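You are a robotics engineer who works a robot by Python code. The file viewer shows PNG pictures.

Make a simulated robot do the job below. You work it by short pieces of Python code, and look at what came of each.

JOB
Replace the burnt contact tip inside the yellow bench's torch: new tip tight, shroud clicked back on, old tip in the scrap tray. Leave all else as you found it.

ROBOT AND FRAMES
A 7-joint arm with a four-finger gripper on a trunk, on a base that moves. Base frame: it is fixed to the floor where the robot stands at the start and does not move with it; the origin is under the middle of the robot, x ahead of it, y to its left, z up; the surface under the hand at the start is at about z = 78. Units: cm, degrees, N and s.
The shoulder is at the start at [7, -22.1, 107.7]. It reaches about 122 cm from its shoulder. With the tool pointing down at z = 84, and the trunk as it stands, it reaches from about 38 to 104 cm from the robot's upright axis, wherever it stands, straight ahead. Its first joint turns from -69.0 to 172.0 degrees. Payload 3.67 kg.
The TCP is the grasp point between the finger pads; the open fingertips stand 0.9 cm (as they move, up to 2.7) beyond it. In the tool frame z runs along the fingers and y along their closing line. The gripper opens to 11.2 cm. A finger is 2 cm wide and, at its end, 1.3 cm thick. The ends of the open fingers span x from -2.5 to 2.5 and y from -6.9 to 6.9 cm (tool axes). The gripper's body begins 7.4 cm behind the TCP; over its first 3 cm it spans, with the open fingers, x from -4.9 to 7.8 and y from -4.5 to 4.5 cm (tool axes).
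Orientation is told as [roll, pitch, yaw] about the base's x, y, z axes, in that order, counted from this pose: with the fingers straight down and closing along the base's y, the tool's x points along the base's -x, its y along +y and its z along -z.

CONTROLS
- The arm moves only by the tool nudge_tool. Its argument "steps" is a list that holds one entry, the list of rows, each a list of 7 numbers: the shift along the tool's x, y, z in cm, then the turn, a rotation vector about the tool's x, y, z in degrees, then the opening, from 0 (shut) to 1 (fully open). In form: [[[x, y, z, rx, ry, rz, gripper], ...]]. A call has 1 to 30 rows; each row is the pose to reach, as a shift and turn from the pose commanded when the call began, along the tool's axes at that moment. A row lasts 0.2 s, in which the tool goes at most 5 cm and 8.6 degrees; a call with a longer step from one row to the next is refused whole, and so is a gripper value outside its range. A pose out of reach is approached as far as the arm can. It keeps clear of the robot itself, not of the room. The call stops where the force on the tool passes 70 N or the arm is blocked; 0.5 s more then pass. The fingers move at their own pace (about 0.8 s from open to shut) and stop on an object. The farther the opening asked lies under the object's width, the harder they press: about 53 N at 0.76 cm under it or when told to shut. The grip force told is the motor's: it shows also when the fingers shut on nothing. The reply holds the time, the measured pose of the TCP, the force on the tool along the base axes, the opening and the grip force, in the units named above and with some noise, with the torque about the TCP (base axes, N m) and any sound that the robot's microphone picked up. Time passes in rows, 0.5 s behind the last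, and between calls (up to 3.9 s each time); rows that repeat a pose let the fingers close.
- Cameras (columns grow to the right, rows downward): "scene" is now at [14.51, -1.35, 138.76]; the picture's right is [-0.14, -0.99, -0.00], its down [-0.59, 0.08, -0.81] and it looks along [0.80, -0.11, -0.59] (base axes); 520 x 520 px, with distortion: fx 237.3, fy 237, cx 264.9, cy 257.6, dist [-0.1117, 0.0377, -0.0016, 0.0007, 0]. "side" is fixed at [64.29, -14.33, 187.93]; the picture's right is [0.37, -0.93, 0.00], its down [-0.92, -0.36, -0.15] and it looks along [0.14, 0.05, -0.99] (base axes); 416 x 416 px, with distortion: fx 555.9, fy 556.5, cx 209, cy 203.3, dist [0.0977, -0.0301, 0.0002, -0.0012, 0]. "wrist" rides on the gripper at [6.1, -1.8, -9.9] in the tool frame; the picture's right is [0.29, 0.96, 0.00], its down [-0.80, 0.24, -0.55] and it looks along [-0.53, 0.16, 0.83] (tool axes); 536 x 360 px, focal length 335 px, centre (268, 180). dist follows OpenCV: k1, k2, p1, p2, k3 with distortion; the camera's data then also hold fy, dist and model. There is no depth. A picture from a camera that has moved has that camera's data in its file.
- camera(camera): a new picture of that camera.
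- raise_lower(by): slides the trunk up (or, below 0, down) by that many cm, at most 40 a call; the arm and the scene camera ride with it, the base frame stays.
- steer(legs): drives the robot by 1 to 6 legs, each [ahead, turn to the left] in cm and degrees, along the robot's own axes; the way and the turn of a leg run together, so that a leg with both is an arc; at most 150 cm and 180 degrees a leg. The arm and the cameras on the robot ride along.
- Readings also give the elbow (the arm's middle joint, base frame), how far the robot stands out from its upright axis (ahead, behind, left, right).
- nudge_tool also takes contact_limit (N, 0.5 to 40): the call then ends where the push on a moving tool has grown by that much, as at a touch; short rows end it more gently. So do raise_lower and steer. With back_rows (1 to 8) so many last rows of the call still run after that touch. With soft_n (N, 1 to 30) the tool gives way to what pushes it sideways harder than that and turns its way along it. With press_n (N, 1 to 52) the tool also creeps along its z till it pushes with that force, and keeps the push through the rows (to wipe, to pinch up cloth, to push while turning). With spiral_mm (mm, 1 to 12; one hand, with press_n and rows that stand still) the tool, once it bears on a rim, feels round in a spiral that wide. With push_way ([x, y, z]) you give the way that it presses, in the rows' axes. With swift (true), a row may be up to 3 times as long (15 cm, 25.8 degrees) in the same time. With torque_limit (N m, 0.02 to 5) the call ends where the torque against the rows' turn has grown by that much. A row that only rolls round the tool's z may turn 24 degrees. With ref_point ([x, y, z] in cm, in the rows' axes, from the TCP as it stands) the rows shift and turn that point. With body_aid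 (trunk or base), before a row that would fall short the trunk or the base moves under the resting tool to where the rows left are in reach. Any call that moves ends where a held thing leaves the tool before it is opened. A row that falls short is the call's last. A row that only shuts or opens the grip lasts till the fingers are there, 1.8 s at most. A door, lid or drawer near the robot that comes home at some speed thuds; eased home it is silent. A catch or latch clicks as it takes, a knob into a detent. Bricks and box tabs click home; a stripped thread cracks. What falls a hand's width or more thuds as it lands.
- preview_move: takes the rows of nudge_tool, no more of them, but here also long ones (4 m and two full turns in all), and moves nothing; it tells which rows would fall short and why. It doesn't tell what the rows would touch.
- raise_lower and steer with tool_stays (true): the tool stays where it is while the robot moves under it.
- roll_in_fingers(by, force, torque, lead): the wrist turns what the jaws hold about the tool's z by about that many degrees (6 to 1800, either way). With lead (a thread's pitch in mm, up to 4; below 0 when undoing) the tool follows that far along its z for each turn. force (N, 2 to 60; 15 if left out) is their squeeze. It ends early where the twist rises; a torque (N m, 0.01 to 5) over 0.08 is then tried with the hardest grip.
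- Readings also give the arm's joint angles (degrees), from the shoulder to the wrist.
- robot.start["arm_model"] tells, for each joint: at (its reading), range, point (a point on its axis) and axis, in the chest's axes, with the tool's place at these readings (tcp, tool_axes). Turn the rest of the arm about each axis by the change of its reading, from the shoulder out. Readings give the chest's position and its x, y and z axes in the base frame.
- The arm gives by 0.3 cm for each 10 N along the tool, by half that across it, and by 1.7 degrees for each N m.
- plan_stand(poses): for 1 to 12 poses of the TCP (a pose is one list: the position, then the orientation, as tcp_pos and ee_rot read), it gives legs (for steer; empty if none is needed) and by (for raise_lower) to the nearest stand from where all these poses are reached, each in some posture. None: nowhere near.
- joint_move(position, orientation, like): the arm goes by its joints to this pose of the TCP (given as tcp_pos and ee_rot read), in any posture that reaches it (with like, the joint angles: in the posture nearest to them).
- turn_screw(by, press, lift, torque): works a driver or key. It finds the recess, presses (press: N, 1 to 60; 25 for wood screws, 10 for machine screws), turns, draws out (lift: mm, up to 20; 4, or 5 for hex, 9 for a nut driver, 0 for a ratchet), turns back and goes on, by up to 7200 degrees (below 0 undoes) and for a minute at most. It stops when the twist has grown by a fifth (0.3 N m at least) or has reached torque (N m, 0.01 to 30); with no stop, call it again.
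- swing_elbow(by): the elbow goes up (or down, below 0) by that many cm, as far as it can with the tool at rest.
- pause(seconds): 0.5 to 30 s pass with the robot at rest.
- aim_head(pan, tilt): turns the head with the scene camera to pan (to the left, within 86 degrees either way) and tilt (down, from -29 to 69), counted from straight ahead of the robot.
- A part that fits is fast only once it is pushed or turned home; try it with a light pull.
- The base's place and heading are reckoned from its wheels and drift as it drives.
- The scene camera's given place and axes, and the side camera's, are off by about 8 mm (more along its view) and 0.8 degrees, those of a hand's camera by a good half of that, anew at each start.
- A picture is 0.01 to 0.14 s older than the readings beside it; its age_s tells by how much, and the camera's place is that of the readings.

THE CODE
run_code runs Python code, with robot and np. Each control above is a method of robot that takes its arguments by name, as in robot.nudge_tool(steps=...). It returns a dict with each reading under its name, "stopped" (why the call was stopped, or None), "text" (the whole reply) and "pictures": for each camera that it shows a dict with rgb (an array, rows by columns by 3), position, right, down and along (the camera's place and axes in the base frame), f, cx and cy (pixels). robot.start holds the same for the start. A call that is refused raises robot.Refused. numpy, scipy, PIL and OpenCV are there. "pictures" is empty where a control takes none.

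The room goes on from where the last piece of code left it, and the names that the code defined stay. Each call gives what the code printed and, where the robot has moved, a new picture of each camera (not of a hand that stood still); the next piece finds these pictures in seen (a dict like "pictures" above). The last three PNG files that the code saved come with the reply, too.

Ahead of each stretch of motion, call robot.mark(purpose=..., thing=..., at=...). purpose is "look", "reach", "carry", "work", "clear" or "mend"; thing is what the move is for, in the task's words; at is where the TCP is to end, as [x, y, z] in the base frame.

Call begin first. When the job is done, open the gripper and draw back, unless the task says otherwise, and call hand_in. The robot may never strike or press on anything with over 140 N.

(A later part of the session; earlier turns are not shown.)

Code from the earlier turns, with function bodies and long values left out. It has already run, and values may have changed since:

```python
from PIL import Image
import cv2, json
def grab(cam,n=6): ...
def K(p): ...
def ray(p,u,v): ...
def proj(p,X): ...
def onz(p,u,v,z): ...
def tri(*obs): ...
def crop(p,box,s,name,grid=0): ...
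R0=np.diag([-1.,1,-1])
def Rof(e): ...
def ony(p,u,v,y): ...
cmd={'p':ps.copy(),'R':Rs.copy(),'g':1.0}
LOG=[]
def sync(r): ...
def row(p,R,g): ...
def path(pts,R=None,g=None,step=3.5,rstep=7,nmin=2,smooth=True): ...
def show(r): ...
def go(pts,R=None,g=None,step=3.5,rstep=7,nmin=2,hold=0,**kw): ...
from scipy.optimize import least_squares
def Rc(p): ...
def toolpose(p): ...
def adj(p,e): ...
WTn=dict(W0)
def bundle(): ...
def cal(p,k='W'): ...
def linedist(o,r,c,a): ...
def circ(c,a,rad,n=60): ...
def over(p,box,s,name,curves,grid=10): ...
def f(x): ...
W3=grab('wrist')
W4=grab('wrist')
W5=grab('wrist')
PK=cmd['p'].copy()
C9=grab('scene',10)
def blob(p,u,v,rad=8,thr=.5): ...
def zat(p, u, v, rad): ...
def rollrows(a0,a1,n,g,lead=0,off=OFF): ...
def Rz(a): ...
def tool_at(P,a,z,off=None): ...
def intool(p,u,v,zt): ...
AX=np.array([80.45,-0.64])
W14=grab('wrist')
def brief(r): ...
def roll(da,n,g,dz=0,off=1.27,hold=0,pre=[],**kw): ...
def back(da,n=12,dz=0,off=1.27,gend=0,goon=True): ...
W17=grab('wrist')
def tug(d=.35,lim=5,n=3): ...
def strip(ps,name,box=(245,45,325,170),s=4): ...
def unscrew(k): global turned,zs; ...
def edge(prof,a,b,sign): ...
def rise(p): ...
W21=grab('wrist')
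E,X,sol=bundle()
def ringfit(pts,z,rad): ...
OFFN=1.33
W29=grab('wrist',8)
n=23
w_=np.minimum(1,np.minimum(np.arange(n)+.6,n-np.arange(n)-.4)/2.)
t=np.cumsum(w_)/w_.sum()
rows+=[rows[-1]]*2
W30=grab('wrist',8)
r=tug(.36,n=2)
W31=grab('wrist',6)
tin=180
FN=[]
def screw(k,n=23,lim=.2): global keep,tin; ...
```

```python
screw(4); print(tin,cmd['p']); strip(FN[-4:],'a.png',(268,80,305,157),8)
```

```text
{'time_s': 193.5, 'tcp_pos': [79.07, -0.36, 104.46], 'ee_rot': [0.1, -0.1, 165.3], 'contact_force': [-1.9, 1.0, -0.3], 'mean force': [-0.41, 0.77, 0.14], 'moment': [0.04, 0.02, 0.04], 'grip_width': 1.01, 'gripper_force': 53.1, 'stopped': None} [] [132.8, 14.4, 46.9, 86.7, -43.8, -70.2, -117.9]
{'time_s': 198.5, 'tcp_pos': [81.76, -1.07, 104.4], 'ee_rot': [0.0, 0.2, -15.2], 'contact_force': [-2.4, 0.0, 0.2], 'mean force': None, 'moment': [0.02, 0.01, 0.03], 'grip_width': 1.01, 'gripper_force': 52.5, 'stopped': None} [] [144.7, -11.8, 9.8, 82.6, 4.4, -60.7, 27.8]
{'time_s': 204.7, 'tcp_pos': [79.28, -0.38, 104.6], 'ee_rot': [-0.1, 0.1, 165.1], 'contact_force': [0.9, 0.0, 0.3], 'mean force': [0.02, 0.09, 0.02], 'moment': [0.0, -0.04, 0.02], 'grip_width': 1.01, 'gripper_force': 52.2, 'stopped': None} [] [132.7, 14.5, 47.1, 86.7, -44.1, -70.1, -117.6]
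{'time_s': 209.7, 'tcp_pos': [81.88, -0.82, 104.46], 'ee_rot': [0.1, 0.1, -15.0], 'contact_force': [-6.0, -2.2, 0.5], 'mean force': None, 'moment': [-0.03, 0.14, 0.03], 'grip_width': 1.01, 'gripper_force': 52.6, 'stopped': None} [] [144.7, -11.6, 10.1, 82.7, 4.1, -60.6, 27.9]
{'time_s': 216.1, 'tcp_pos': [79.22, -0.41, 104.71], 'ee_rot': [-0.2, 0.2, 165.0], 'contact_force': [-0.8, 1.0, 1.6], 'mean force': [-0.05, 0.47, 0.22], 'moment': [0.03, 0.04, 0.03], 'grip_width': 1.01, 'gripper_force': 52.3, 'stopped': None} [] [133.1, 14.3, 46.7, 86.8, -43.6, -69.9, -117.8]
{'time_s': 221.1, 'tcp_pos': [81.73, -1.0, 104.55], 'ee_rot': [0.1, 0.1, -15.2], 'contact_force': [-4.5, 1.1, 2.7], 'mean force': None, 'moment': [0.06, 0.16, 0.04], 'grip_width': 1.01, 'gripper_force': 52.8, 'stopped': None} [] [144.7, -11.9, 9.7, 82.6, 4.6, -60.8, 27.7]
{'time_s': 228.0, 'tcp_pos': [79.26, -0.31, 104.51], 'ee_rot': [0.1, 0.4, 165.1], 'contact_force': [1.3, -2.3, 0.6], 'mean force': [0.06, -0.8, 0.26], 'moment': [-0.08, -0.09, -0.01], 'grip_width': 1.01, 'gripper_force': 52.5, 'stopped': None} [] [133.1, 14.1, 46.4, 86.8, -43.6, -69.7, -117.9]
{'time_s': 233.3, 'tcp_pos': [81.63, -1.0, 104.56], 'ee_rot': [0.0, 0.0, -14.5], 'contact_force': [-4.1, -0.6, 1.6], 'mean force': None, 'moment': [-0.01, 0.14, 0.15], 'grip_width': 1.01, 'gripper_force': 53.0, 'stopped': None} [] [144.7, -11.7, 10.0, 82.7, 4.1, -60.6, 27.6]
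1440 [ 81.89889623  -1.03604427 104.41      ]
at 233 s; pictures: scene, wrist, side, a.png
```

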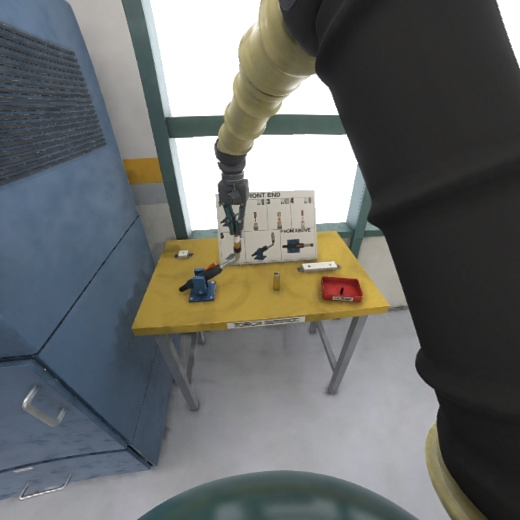

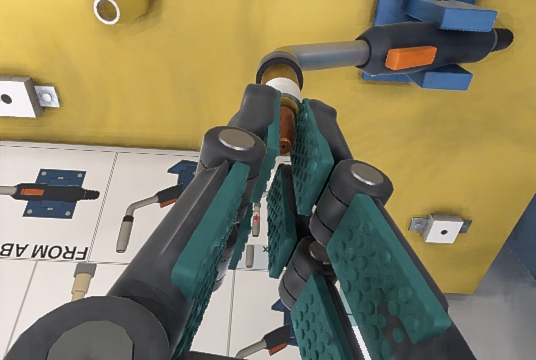

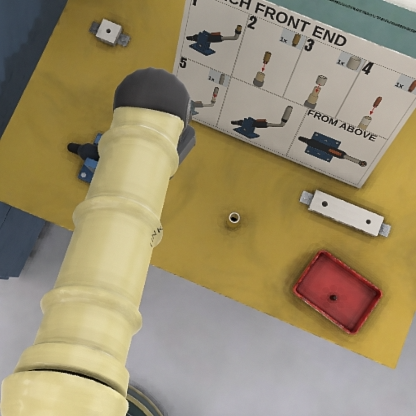

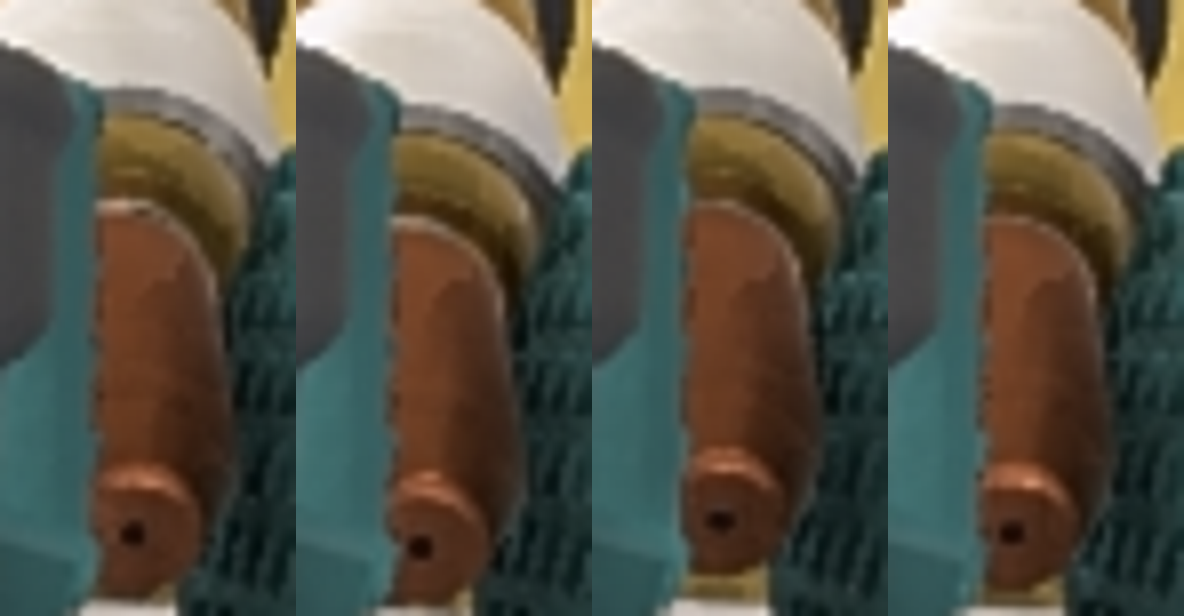

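```python
def twist(r):
    R=Rof(r['ee_rot']); a=R@np.array([OFFN,0,1.7])/100
    F=np.array(r.get('mean force') or r['contact_force']); return round(r['moment'][2]-np.cross(a,F)[2],3)
robot.mark(purpose='work',thing='new contact tip',at=list(tool_at(AX,30,104.45,OFFN)))
r=roll(15,10,0,dz=0,off=OFFN,torque_limit=.16,hold=2); print(twist(r)); print(r['text'].split('\n')[-1])
W32=grab('wrist',6); strip([FN[-1],W32],'a.png',(268,80,305,157),8)
```

```text
{'time_s': 235.7, 'tcp_pos': [81.65, -1.37, 104.45], 'ee_rot': [-0.2, 0.1, -29.5], 'contact_force': [-1.7, -2.5, 1.2], 'mean force': [-1.65, -2.65, 1.4], 'moment': [-0.07, 0.06, 0.17], 'grip_width': 1.01, 'gripper_force': 52.1, 'stopped': None} [] [144.9, -12.1, 9.2, 82.8, 5.0, -60.8, 41.6]
0.128
head pan, tilt: [-8.0, 36.3]
at 236 s; pictures: scene, wrist, side, a.png
```

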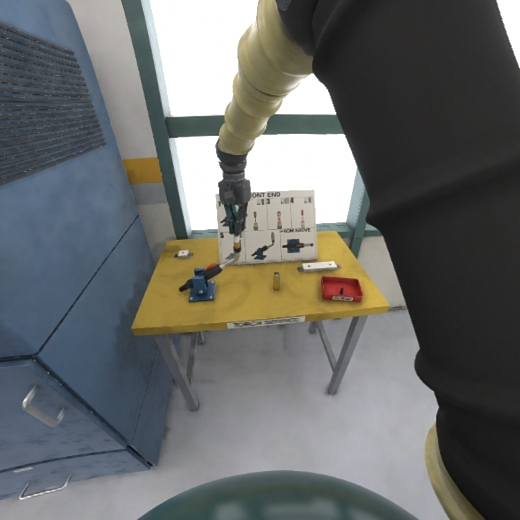

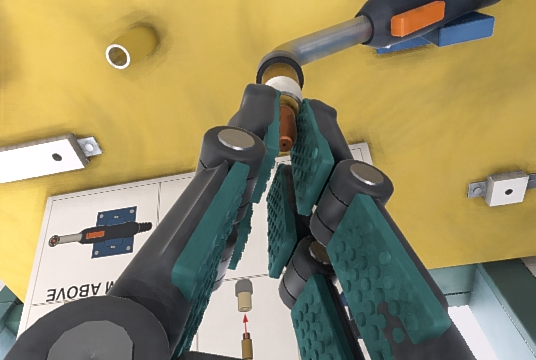

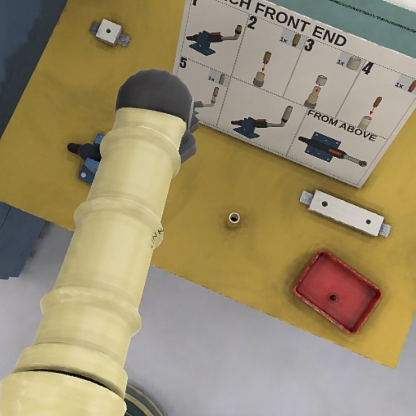

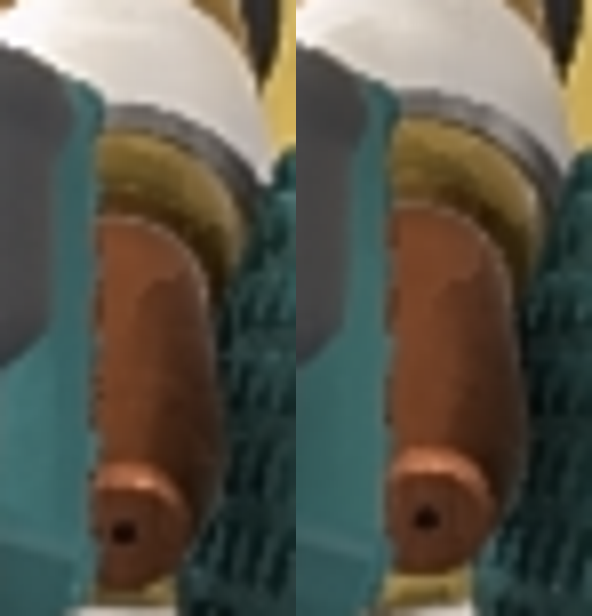

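```python
print([l for l in r['text'].split('\n') if 'allow' in l])
print(robot.preview_move(steps=[[[0,0,0,0,0,2.5*i,0] for i in range(1,11)]],ref_point=[1.38,0,0])['text'])
robot.mark(purpose='work',thing='new contact tip',at=list(tool_at(AX,55,104.45,OFFN)))
r=roll(25,10,0,dz=0,off=1.38,torque_limit=.2); print(twist(r)); print(r['text'])
W33=grab('wrist',6); strip([W14,FN[-1],W32,W33],'a.png',(268,80,305,157),8)
```

```text
["joints allow a turn about the tool's z of: [10.0, -260.0]"]
every row is in reach
{'time_s': 238.1, 'tcp_pos': [81.21, -1.77, 104.51], 'ee_rot': [0.1, 0.0, -54.7], 'contact_force': [0.8, -1.8, 1.4], 'mean force': None, 'moment': [-0.02, 0.08, 0.18], 'grip_width': 1.01, 'gripper_force': 53.2, 'stopped': None} [] [145.4, -11.9, 9.1, 84.0, 5.1, -59.9, 66.5]
0.175
time_s: 238.1
tcp_pos: [81.21, -1.77, 104.51]
ee_rot: [0.1, 0.0, -54.7]
contact_force: [0.8, -1.8, 1.4]
moment: [-0.02, 0.08, 0.18]
grip_width: 1.01
gripper_force: 53.2
joint angles: [145.4, -11.9, 9.1, 84.0, 5.1, -59.9, 66.5]
elbow: [39.08, -10.68, 147.49]
joints allow a turn about the tool's z of: [10.0, -280.0]
trunk travel left (down, up): [-52.5, 31.5]
robot x, y, heading: [-0.08, 0.16, 0.1]
stands out: [87.1, 28.0, 30.0, 30.1]
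chest position: [0.04, -0.01, 107.82]
chest axes: [[1.0, -0.0001, 0.0], [0.0001, 1.0, 0.0005], [0.0, -0.0005, 1.0]]
head pan, tilt: [-8.0, 36.3]
at 238 s; pictures: scene, wrist, side, a.png
```

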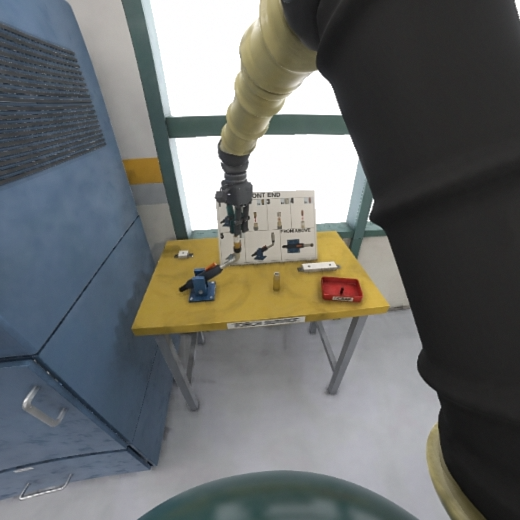

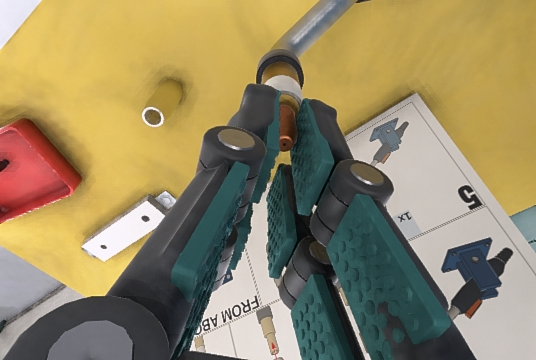

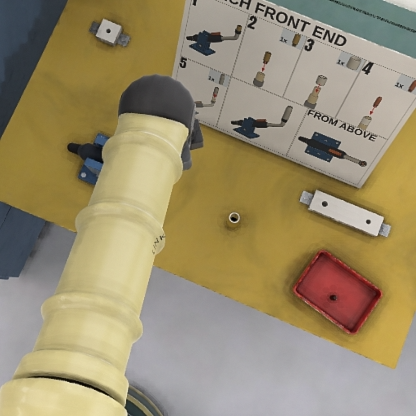

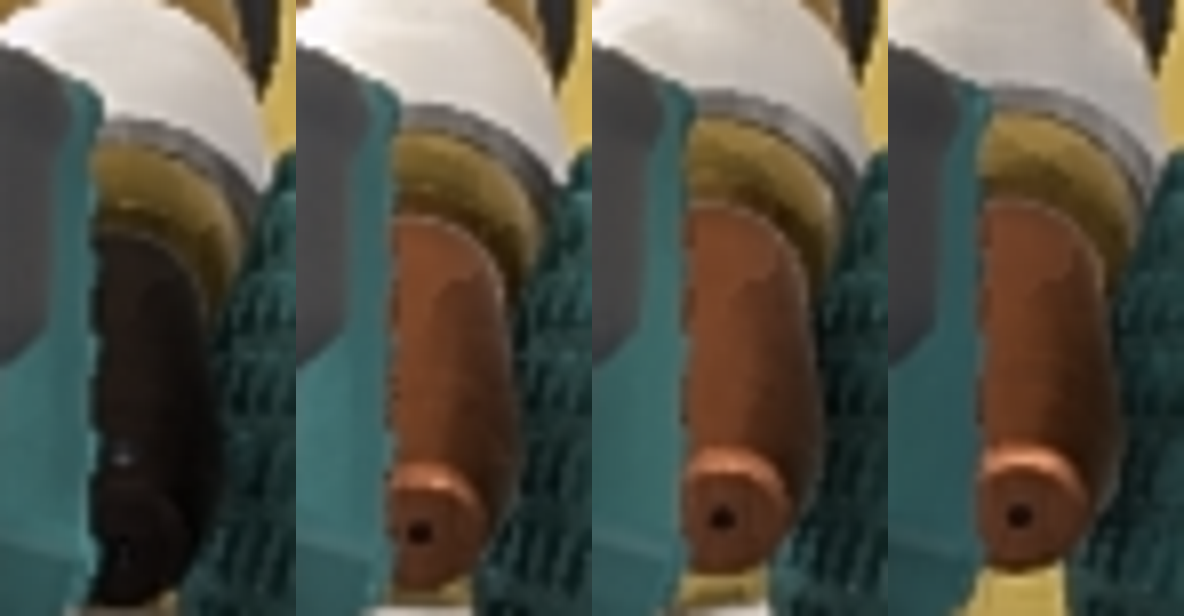

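```python
print(robot.preview_move(steps=[[[0,0,0,0,0,4.5*i,0] for i in range(1,11)]],ref_point=[1.38,0,0])['text'])
robot.mark(purpose='work',thing='new contact tip',at=list(tool_at(AX,100,104.45,OFFN)))
r=roll(45,12,0,dz=0,off=1.38,torque_limit=.15); print(twist(r))
r2=robot.pause(seconds=.5); brief(r2); print(twist(r2))
W34=grab('wrist',6); strip([W32,W33,W34],'a.png',(268,80,305,157),8)
```

```text
every row is in reach
{'time_s': 240.7, 'tcp_pos': [80.29, -1.95, 104.54], 'ee_rot': [0.1, 0.0, -99.5], 'contact_force': [0.4, 0.5, 1.1], 'mean force': None, 'moment': [0.04, -0.02, 0.09], 'grip_width': 1.01, 'gripper_force': 52.6, 'stopped': None} [] [146.4, -11.3, 9.8, 85.9, 4.6, -59.0, 111.7]
0.094
{'time_s': 241.2, 'tcp_pos': [80.29, -1.95, 104.54], 'ee_rot': [0.1, 0.0, -99.5], 'contact_force': [1.7, 0.3, -0.1], 'mean force': [0.89, -0.27, 0.69], 'moment': [-0.01, -0.05, 0.08], 'grip_width': 1.01, 'gripper_force': 53.8, 'stopped': None} [] [146.4, -11.3, 9.8, 85.9, 4.6, -59.0, 111.7]
0.092
at 241 s; pictures: scene, wrist, side, a.png
```

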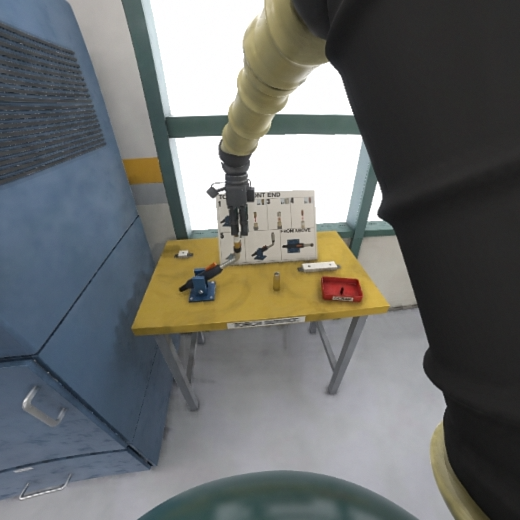

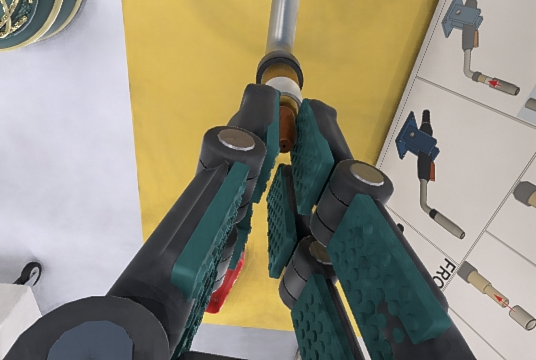

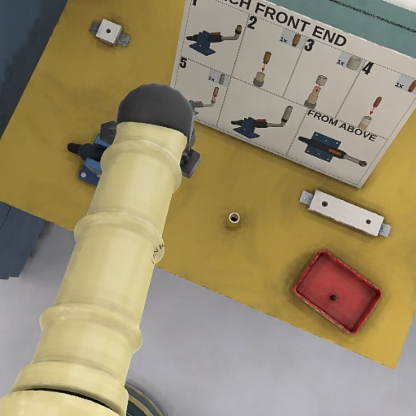

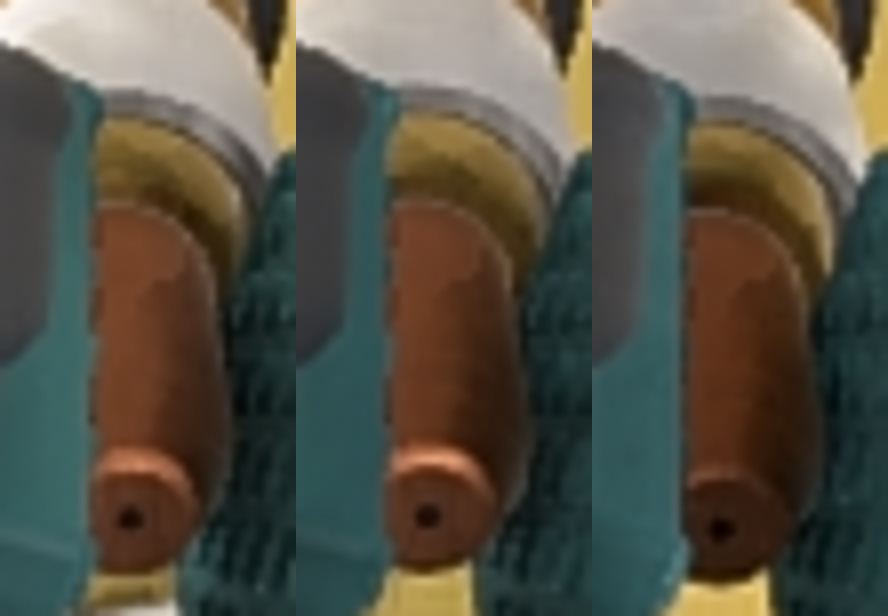

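```python
print('heard:',[l for q in LOG for l in q['text'].split('\n') if 'heard' in l])
print('shroud top seen from',onz(cal(W21),419,47.5,85.35).round(2),onz(cal(W33),153,116.5,85.35).round(2),onz(cal(W32),117.7,57,85.35).round(2))
robot.mark(purpose='clear',thing='new contact tip',at=list(cmd['p']+[0,0,4]))
r=robot.nudge_tool(steps=[[[0,0,0,0,0,0,.2],[0,0,-1,0,0,0,.2],[0,0,-2.6,0,0,0,.24],[0,0,-4,0,0,0,.27]]]); brief(r)
cmd['p']=cmd['p']+[0,0,4]; cmd['g']=.27
W35=grab('wrist',8);C35=grab('scene',10)
robot.mark(purpose='reach',thing='shroud',at=list(PK))
pts=[[79.5,-12,109],[79,-14,100],[79,-14,89.5]]
r=go(pts,R0,.36,step=4,rstep=8)
W36=grab('wrist',6);C36=grab('scene',12); print(toolpose(W36)[0])
crop(W35,(235,35,330,150),8,'a.png',5)
a=Image.fromarray(C9['rgb']).crop((222,218,252,262)).resize((540,792),Image.BICUBIC);b=Image.fromarray(C36['rgb']).crop((222,218,252,262)).resize((540,792),Image.BICUBIC)
Image.fromarray(np.hstack([a,b])).save('b.png')
over(cal(W36),(210,50,340,200),6,'c.png',[circ([79,-14,85.35],[0,0,1],1.0),circ([79,-14,77.95],[0,0,1],1.2)])
```

```text
heard: ['heard: pop']
shroud top seen from [ 78.92 -14.26  85.35] [ 79.24 -13.89  85.35] [ 79.29 -13.89  85.35]
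{'time_s': 242.6, 'tcp_pos': [80.12, -2.03, 108.45], 'ee_rot': [0.0, 0.2, -100.2], 'contact_force': [0.1, 0.0, 0.2], 'mean force': None, 'moment': [0.0, 0.0, 0.02], 'grip_width': 3.1, 'gripper_force': 0.1, 'stopped': None} [] [148.4, -11.2, 9.5, 84.0, 5.0, -62.9, 111.8]
time_s: 246.9
tcp_pos: [78.88, -13.97, 89.51]
ee_rot: [-0.1, 0.0, 0.1]
contact_force: [-0.2, 0.7, 0.1]
moment: [-0.01, 0.04, 0.0]
grip_width: 3.97
gripper_force: 0.0
joint angles: [134.8, 12.6, 22.4, 96.0, -33.8, -48.3, 31.8]
elbow: [45.47, -32.21, 141.18]
joints allow a turn about the tool's z of: [150.0, -220.0]
trunk travel left (down, up): [-52.5, 31.5]
robot x, y, heading: [-0.08, 0.16, 0.1]
stands out: [85.8, 28.0, 30.0, 40.5]
chest position: [0.06, 0.02, 107.81]
chest axes: [[1.0, 0.0, -0.0002], [0.0, 1.0, 0.0002], [0.0002, -0.0002, 1.0]]
head pan, tilt: [-8.0, 36.3]
[ 78.8845286  -13.882241    89.61426256]
at 247 s; pictures: scene, wrist, side, a.png, b.png, c.png
```

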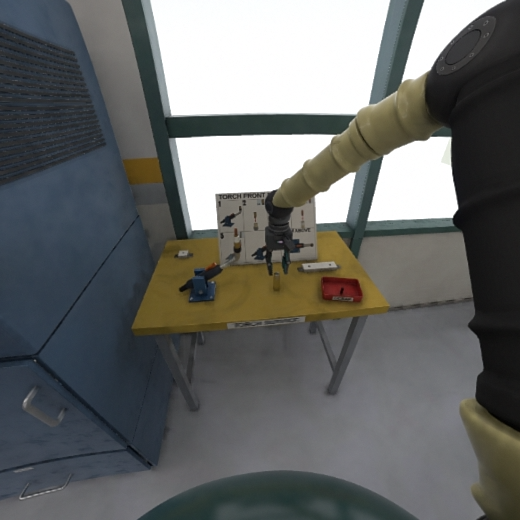

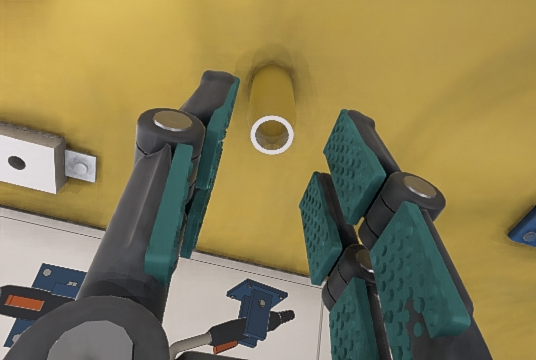

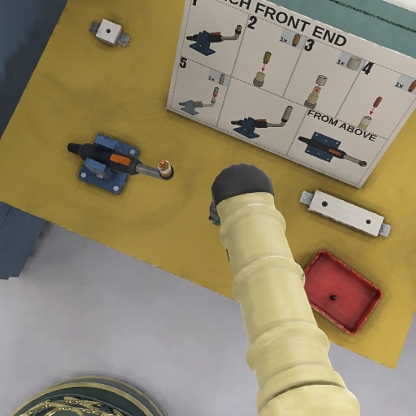

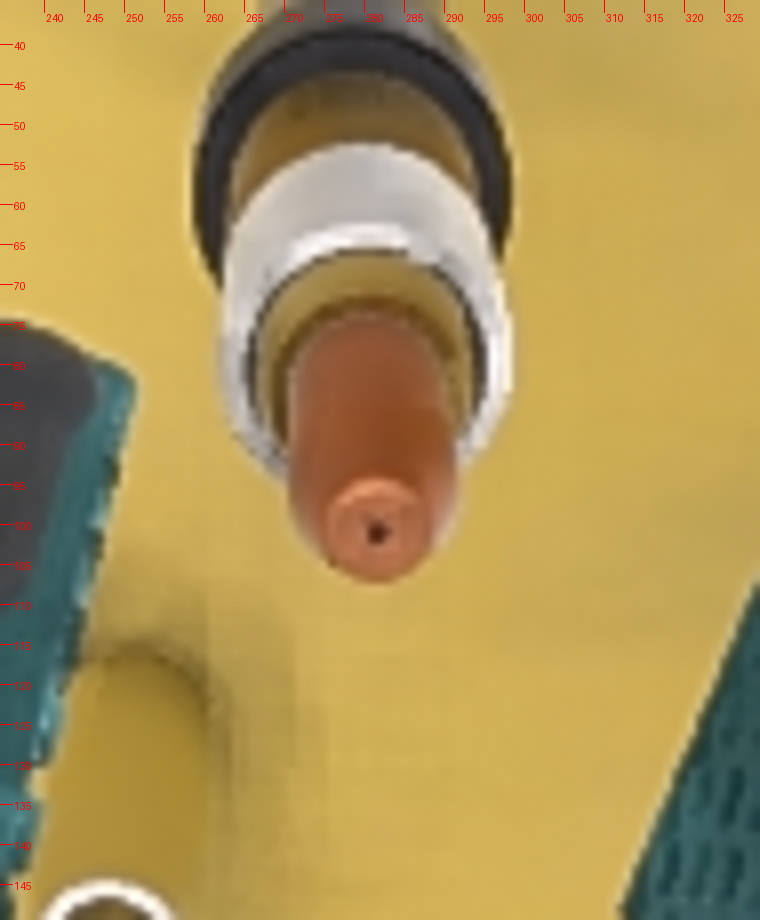

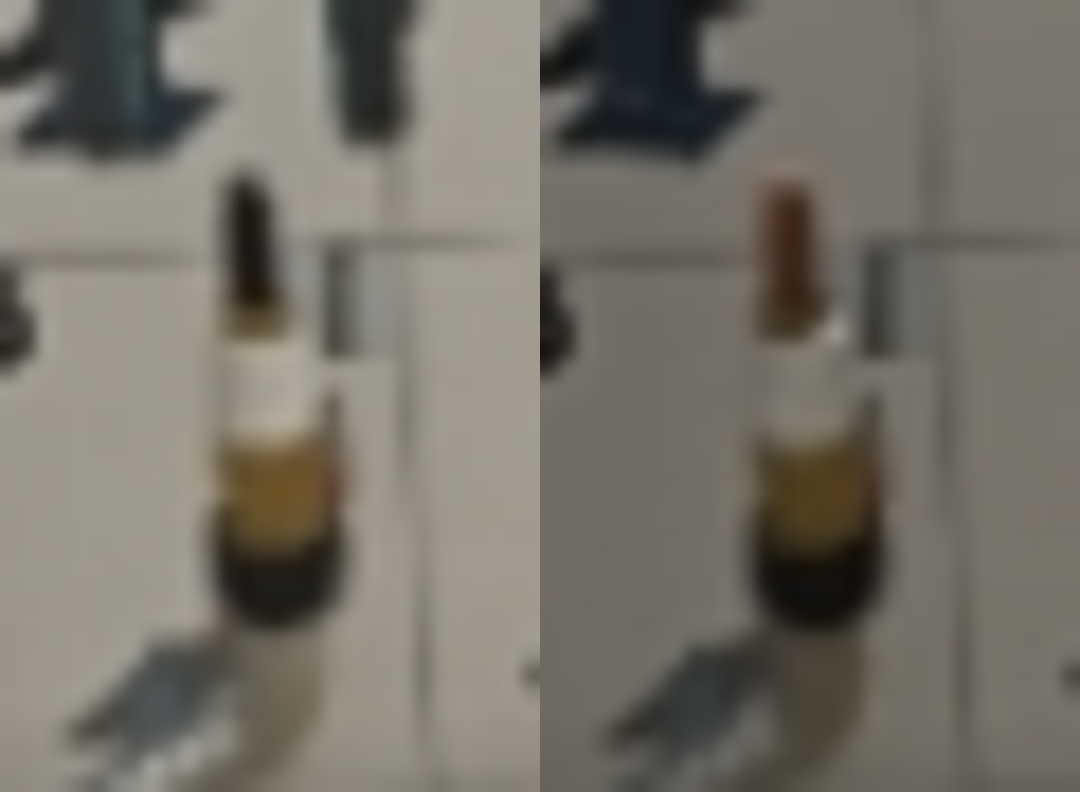

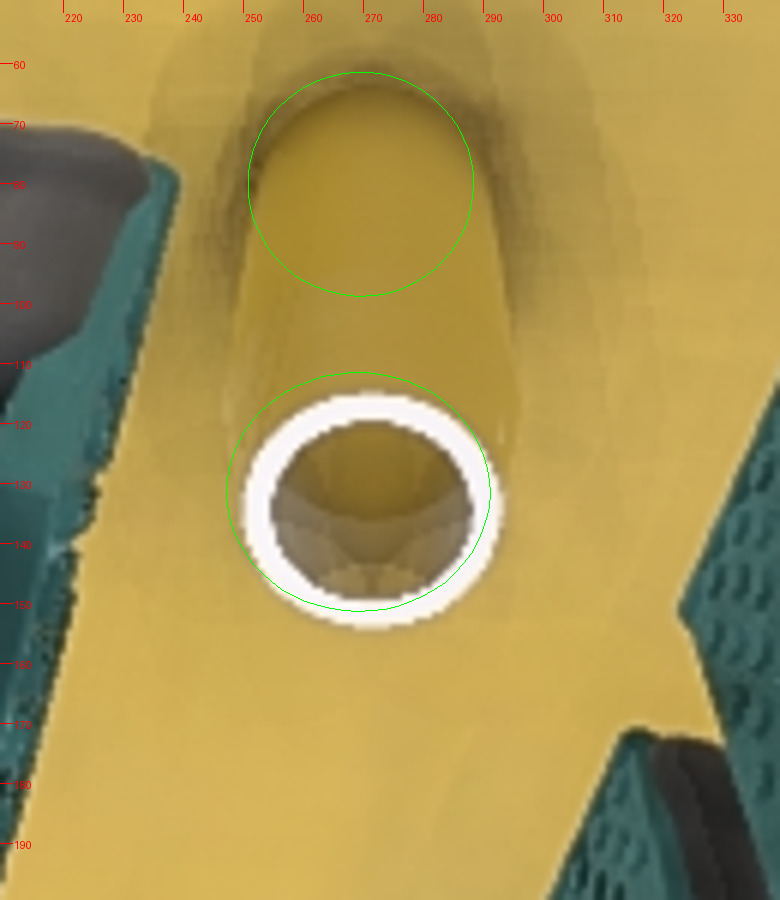

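```python
pt=intool(W36,271.6,134.4,4.2); print(pt, intool(W3,271.8,222.6,-1.98))
T=cmd['p']+R0@[pt[0],pt[1],0]; T[2]=83.35; print(T)
robot.mark(purpose='reach',thing='shroud',at=list(T))
r=go([T],R0,.33,step=2)
r=robot.nudge_tool(steps=[[[0,0,0,0,0,0,.12]]]); cmd['g']=.12; brief(r)
W37=grab('wrist',4)
if 2.1<r['grip_width']<2.5:
    T2=[80.47,-0.64,110.6]
    robot.mark(purpose='carry',thing='shroud',at=T2)
    r=go([[T[0],T[1],100],[79.6,-10,112],[80.47,-2,111.8],T2],R0,.12,step=4)
    W38=grab('wrist',8);C38=grab('scene',8); print(toolpose(W38)[0])
    strip([W5,W38],'a.png',(230,40,320,255),5)
    crop(C38,(210,195,265,265),14,'b.png',10)
```

```text
[-0.1589832   0.01851153  4.2       ] [-0.03066277 -0.04483407 -1.98      ]
[ 79.1589832  -13.98148847  83.35      ]
time_s: 248.0
tcp_pos: [79.12, -14.03, 83.33]
ee_rot: [-0.1, 0.1, 0.1]
contact_force: [-0.1, -0.3, 0.1]
moment: [0.01, -0.01, 0.0]
grip_width: 3.78
gripper_force: 0.2
joint angles: [130.4, 11.1, 20.8, 95.7, -34.4, -43.5, 32.2]
elbow: [48.09, -30.8, 138.68]
joints allow a turn about the tool's z of: [160.0, -220.0]
trunk travel left (down, up): [-52.5, 31.5]
robot x, y, heading: [-0.08, 0.16, 0.1]
stands out: [86.1, 28.0, 30.0, 39.0]
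chest position: [0.07, 0.0, 107.81]
chest axes: [[1.0, -0.0001, -0.0003], [0.0001, 1.0, 0.0004], [0.0003, -0.0004, 1.0]]
head pan, tilt: [-8.0, 36.3]
{'time_s': 249.1, 'tcp_pos': [79.1, -13.89, 83.38], 'ee_rot': [-0.1, 0.1, 0.1], 'contact_force': [0.2, -0.4, -1.2], 'mean force': [0.09, 0.05, -0.19], 'moment': [-0.01, 0.0, 0.0], 'grip_width': 2.22, 'gripper_force': 52.5, 'stopped': None} [] [130.4, 11.0, 20.8, 95.7, -34.3, -43.4, 32.2]
time_s: 252.2
tcp_pos: [80.4, -0.55, 110.55]
ee_rot: [-0.1, 0.1, 0.1]
contact_force: [0.0, 0.3, -0.8]
moment: [-0.02, -0.03, 0.04]
grip_width: 2.22
gripper_force: 52.4
joint angles: [142.4, 4.8, 32.2, 81.7, -24.2, -68.9, 33.4]
elbow: [41.51, -24.53, 146.82]
joints allow a turn about the tool's z of: [110.0, -230.0]
trunk travel left (down, up): [-52.5, 31.5]
robot x, y, heading: [-0.08, 0.16, 0.1]
stands out: [86.7, 28.0, 30.0, 33.2]
chest position: [0.06, 0.0, 107.78]
chest axes: [[1.0, 0.0, -0.0002], [0.0, 1.0, 0.0004], [0.0002, -0.0004, 1.0]]
head pan, tilt: [-8.0, 36.3]
[ 80.34706368  -0.4465351  110.58836593]
at 252 s; pictures: scene, wrist, side, a.png, b.png
```

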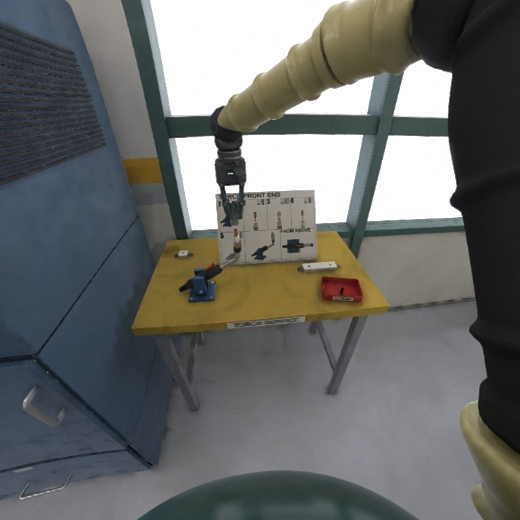

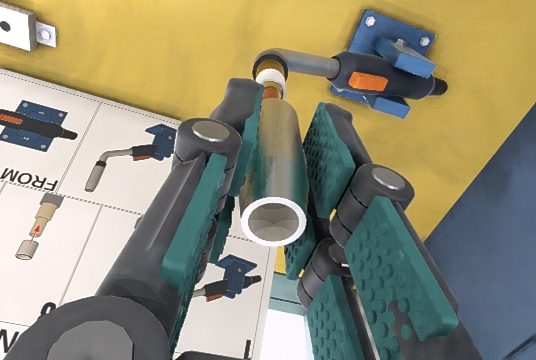

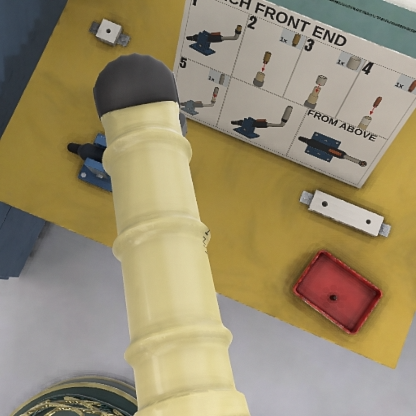

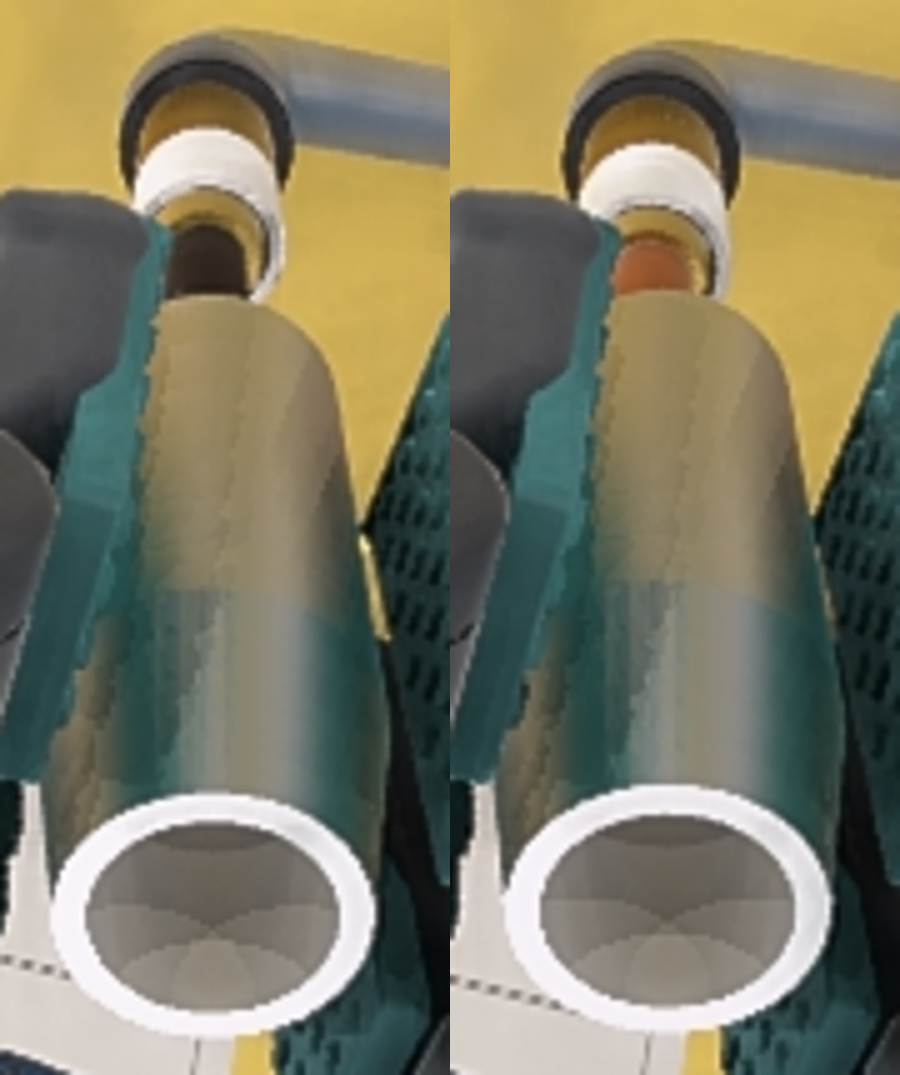

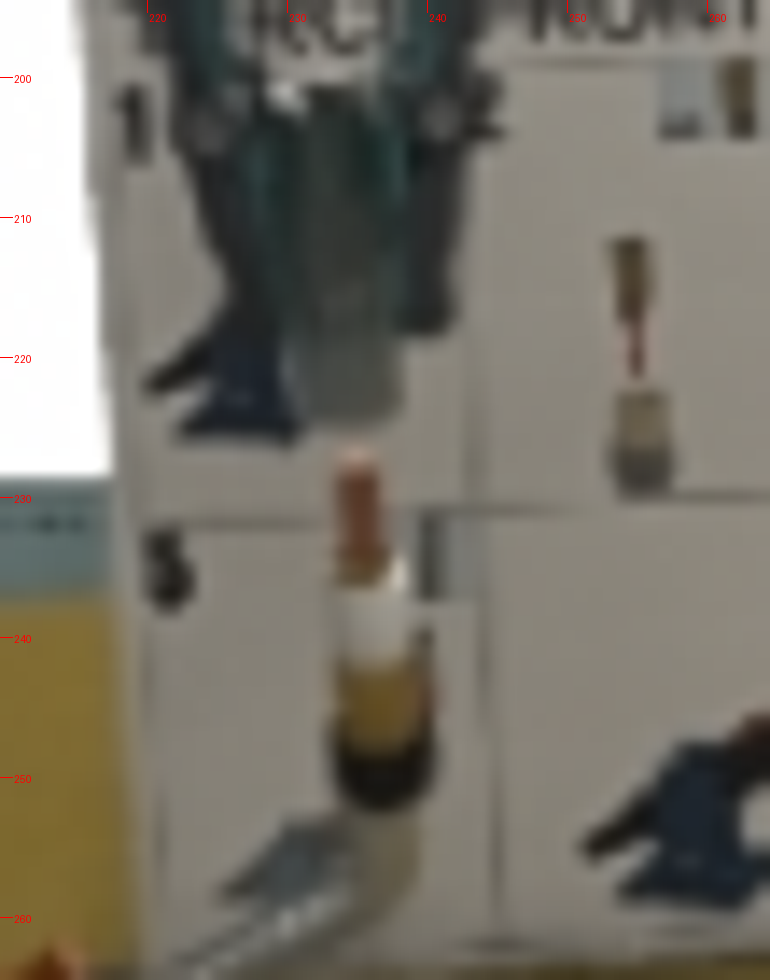

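```python
w=adj(WTn,E['W'])
def refine(p,c,z,rad,angs,sign,span=3):
    # find edge points of a ring near its prediction, along the radial direction
    g=cv2.GaussianBlur(p['rgb'].astype(np.float32),(0,0),.6); pts=[]
    from scipy.ndimage import map_coordinates
    c2=proj(w,[c[0],c[1],z])[0]
    for a in np.radians(angs):
        q=proj(w,[c[0]+rad*np.cos(a),c[1]+rad*np.sin(a),z])[0]; d=(q-c2)/np.linalg.norm(q-c2); s_=np.arange(-span,span+.01,.1)
        pr=np.stack([map_coordinates(g[...,k],[q[1]+s_*d[1],q[0]+s_*d[0]],order=1) for k in range(3)],1)
        gr=np.gradient(pr.mean(1))*sign if sign else np.linalg.norm(np.gradient(pr,axis=0),axis=1)
        gr=np.clip(gr-.5*gr.max(),0,None); pts.append(q+d*(gr*s_).sum()/gr.sum())
    return pts
def ringat(p,c,z,rad,angs,sign):
    for _ in range(2):
        pts=refine(p,c,z,rad,angs,sign); P=np.array([onz(w,u,v,z)[:2] for u,v in pts])
        s=least_squares(lambda c:np.linalg.norm(P-c,axis=1)-rad,c,loss='soft_l1',f_scale=.03); c=s.x
    return c.round(3),np.round(np.std(s.fun),3)
for nm,p,z in [('W5',W5,111.22),('W38',W38,110.58)]:
    print(nm,'collar',ringat(p,[0,-.1],z-96.95,1.22,np.arange(-100,71,10),1),'diffuser low',ringat(p,[0,-.1],z-99.26,.93,np.arange(-60,31,10),-1),'shroud top',ringat(p,[0,0],-1.98,1.0,np.arange(-100,71,10),-1))
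print('W4 collar',ringat(W4,[0,-.1],104.72-96.95,1.22,np.arange(-20,71,10),1))
strip([W5,W38],'a.png',(245,40,305,125),9)
```

```text
W5 collar (array([-0.102, -0.019]), np.float64(0.01)) diffuser low (array([-0.117, -0.01 ]), np.float64(0.008)) shroud top (array([-0.106, -0.017]), np.float64(0.009))
W38 collar (array([-0.119, -0.072]), np.float64(0.013)) diffuser low (array([-0.146, -0.07 ]), np.float64(0.007)) shroud top (array([-0.038, -0.006]), np.float64(0.009))
W4 collar (array([-0.138, -0.062]), np.float64(0.007))
at 252 s; pictures: a.png
```

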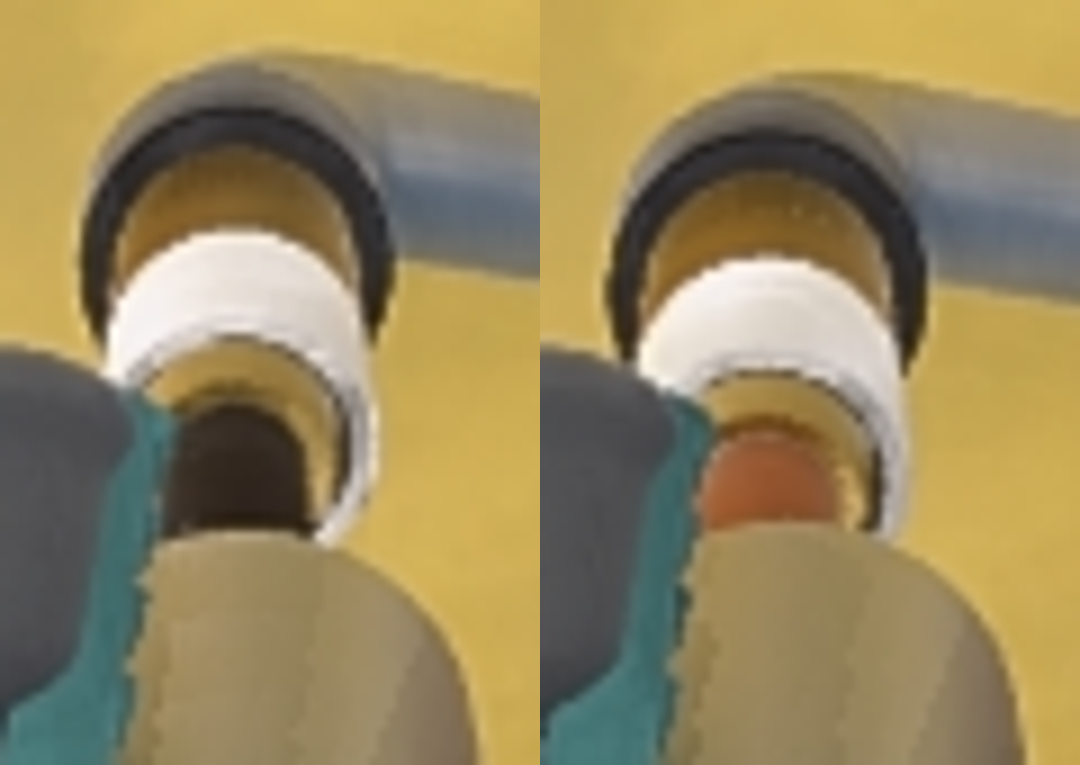

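```python
Pxy=cmd['p']+cmd['R']@[-.08,-.065,0]
robot.mark(purpose='carry',thing='shroud',at=[Pxy[0],Pxy[1],102.8])
zz=[110.1,109.6,109.1,108.6,108.1,107.6,107.2,106.9,106.65,106.4,106.1,105.7,105.3,105,104.7,104.4,104.1,103.8,103.5,103.2,102.95,102.7,102.5,102.3]
rows=[row([Pxy[0],Pxy[1],z],R0,.12) for z in zz]
r=robot.nudge_tool(steps=[rows],contact_limit=6); show(r); LOG.append(r)
cmd['p']=np.array([Pxy[0],Pxy[1],r['tcp_pos'][2] if r['stopped'] else zz[-1]])
W39=grab('wrist',6);C39=grab('scene',8); print(toolpose(W39)[0])
strip([W3,W39],'a.png',(230,60,320,255),5)
crop(C39,(210,195,265,265),14,'b.png',10)
```

```text
time_s: 257.3
tcp_pos: [80.4, -0.69, 102.21]
ee_rot: [-0.1, 0.1, 0.1]
contact_force: [0.7, 0.8, -1.2]
moment: [0.02, -0.03, 0.02]
grip_width: 2.22
gripper_force: 52.8
joint angles: [138.7, 4.2, 30.5, 85.6, -25.9, -61.4, 34.6]
elbow: [43.7, -24.13, 144.81]
joints allow a turn about the tool's z of: [110.0, -230.0]
trunk travel left (down, up): [-52.5, 31.5]
robot x, y, heading: [-0.08, 0.16, 0.1]
stands out: [87.2, 28.0, 30.0, 32.4]
chest position: [0.08, -0.03, 107.68]
chest axes: [[1.0, 0.0, -0.0004], [0.0, 1.0, 0.0002], [0.0004, -0.0002, 1.0]]
head pan, tilt: [-8.0, 36.3]
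[ 80.6145651   -0.54625785 102.37071653]
at 257 s; pictures: scene, wrist, side, a.png, b.png
```

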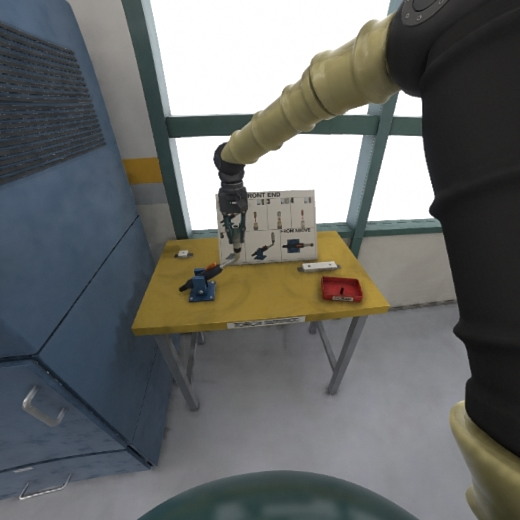

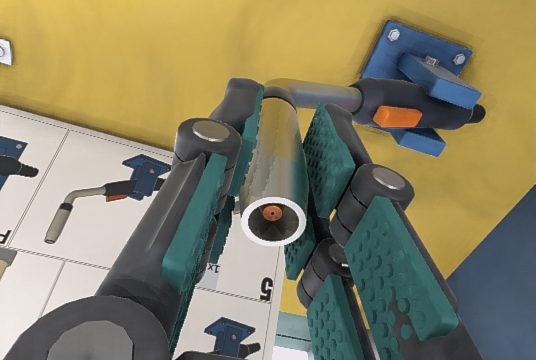

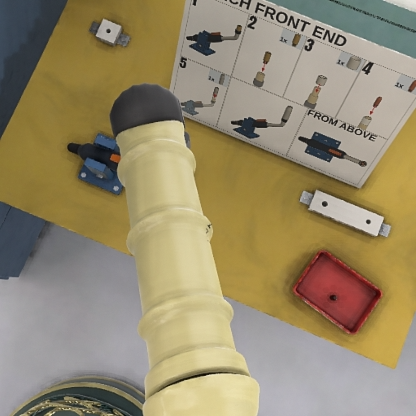

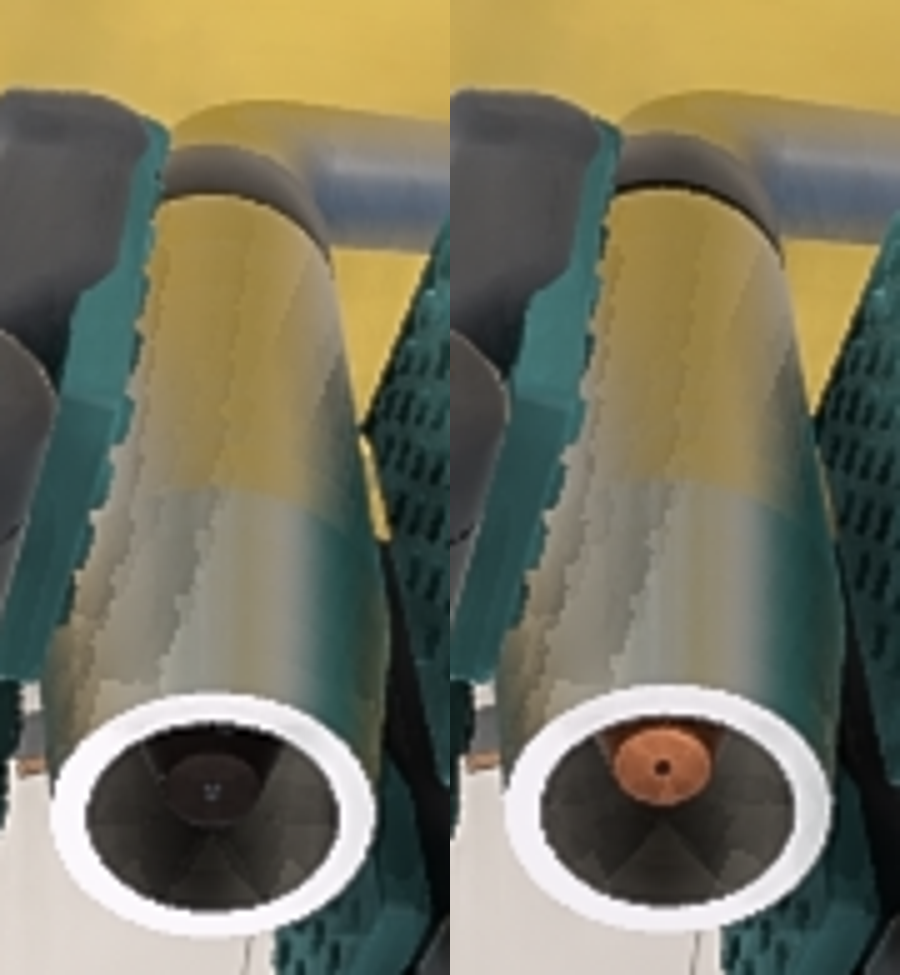

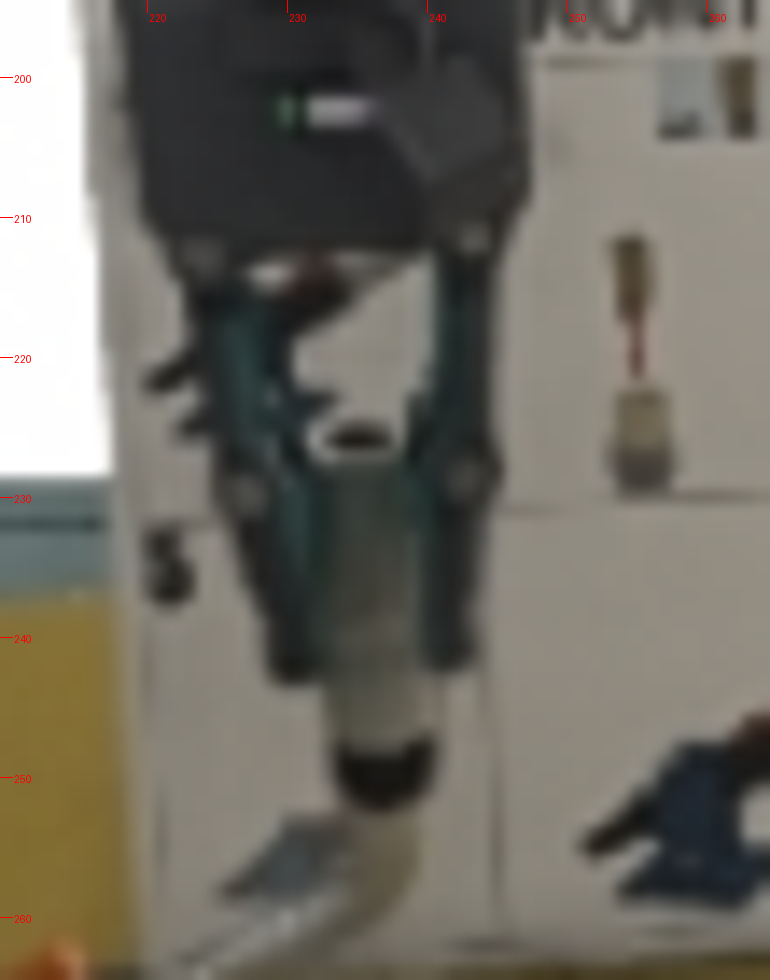

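```python
robot.mark(purpose='work',thing='shroud',at=[Pxy[0],Pxy[1],102.1])
rows=[[0,0,.1*i,0,0,0,.12] for i in range(1,11)]
r=robot.nudge_tool(steps=[rows],contact_limit=22); show(r); LOG.append(r)
W40=grab('wrist',6);C40=grab('scene',8); print(toolpose(W40)[0])
strip([W3,W39,W40],'a.png',(230,60,320,255),4)
crop(C40,(210,195,265,265),14,'b.png',10)
```

```text
time_s: 259.6
tcp_pos: [80.31, -0.66, 102.23]
ee_rot: [0.0, 0.0, 0.0]
contact_force: [-0.7, -1.0, 17.4]
moment: [-0.05, 0.08, -0.01]
grip_width: 2.22
gripper_force: 52.3
joint angles: [138.6, 4.2, 30.4, 85.6, -25.8, -61.1, 34.6]
elbow: [43.92, -24.03, 144.72]
joints allow a turn about the tool's z of: [110.0, -230.0]
trunk travel left (down, up): [-52.5, 31.5]
robot x, y, heading: [-0.08, 0.16, 0.1]
stands out: [87.1, 28.0, 30.0, 32.4]
chest position: [-0.14, 0.04, 107.78]
chest axes: [[1.0, 0.0, 0.0009], [0.0, 1.0, 0.0003], [-0.0009, -0.0003, 1.0]]
head pan, tilt: [-8.0, 36.3]
heard: snap
[ 80.26187188  -0.46260078 102.23258617]
at 260 s; pictures: scene, wrist, side, a.png, b.png
```

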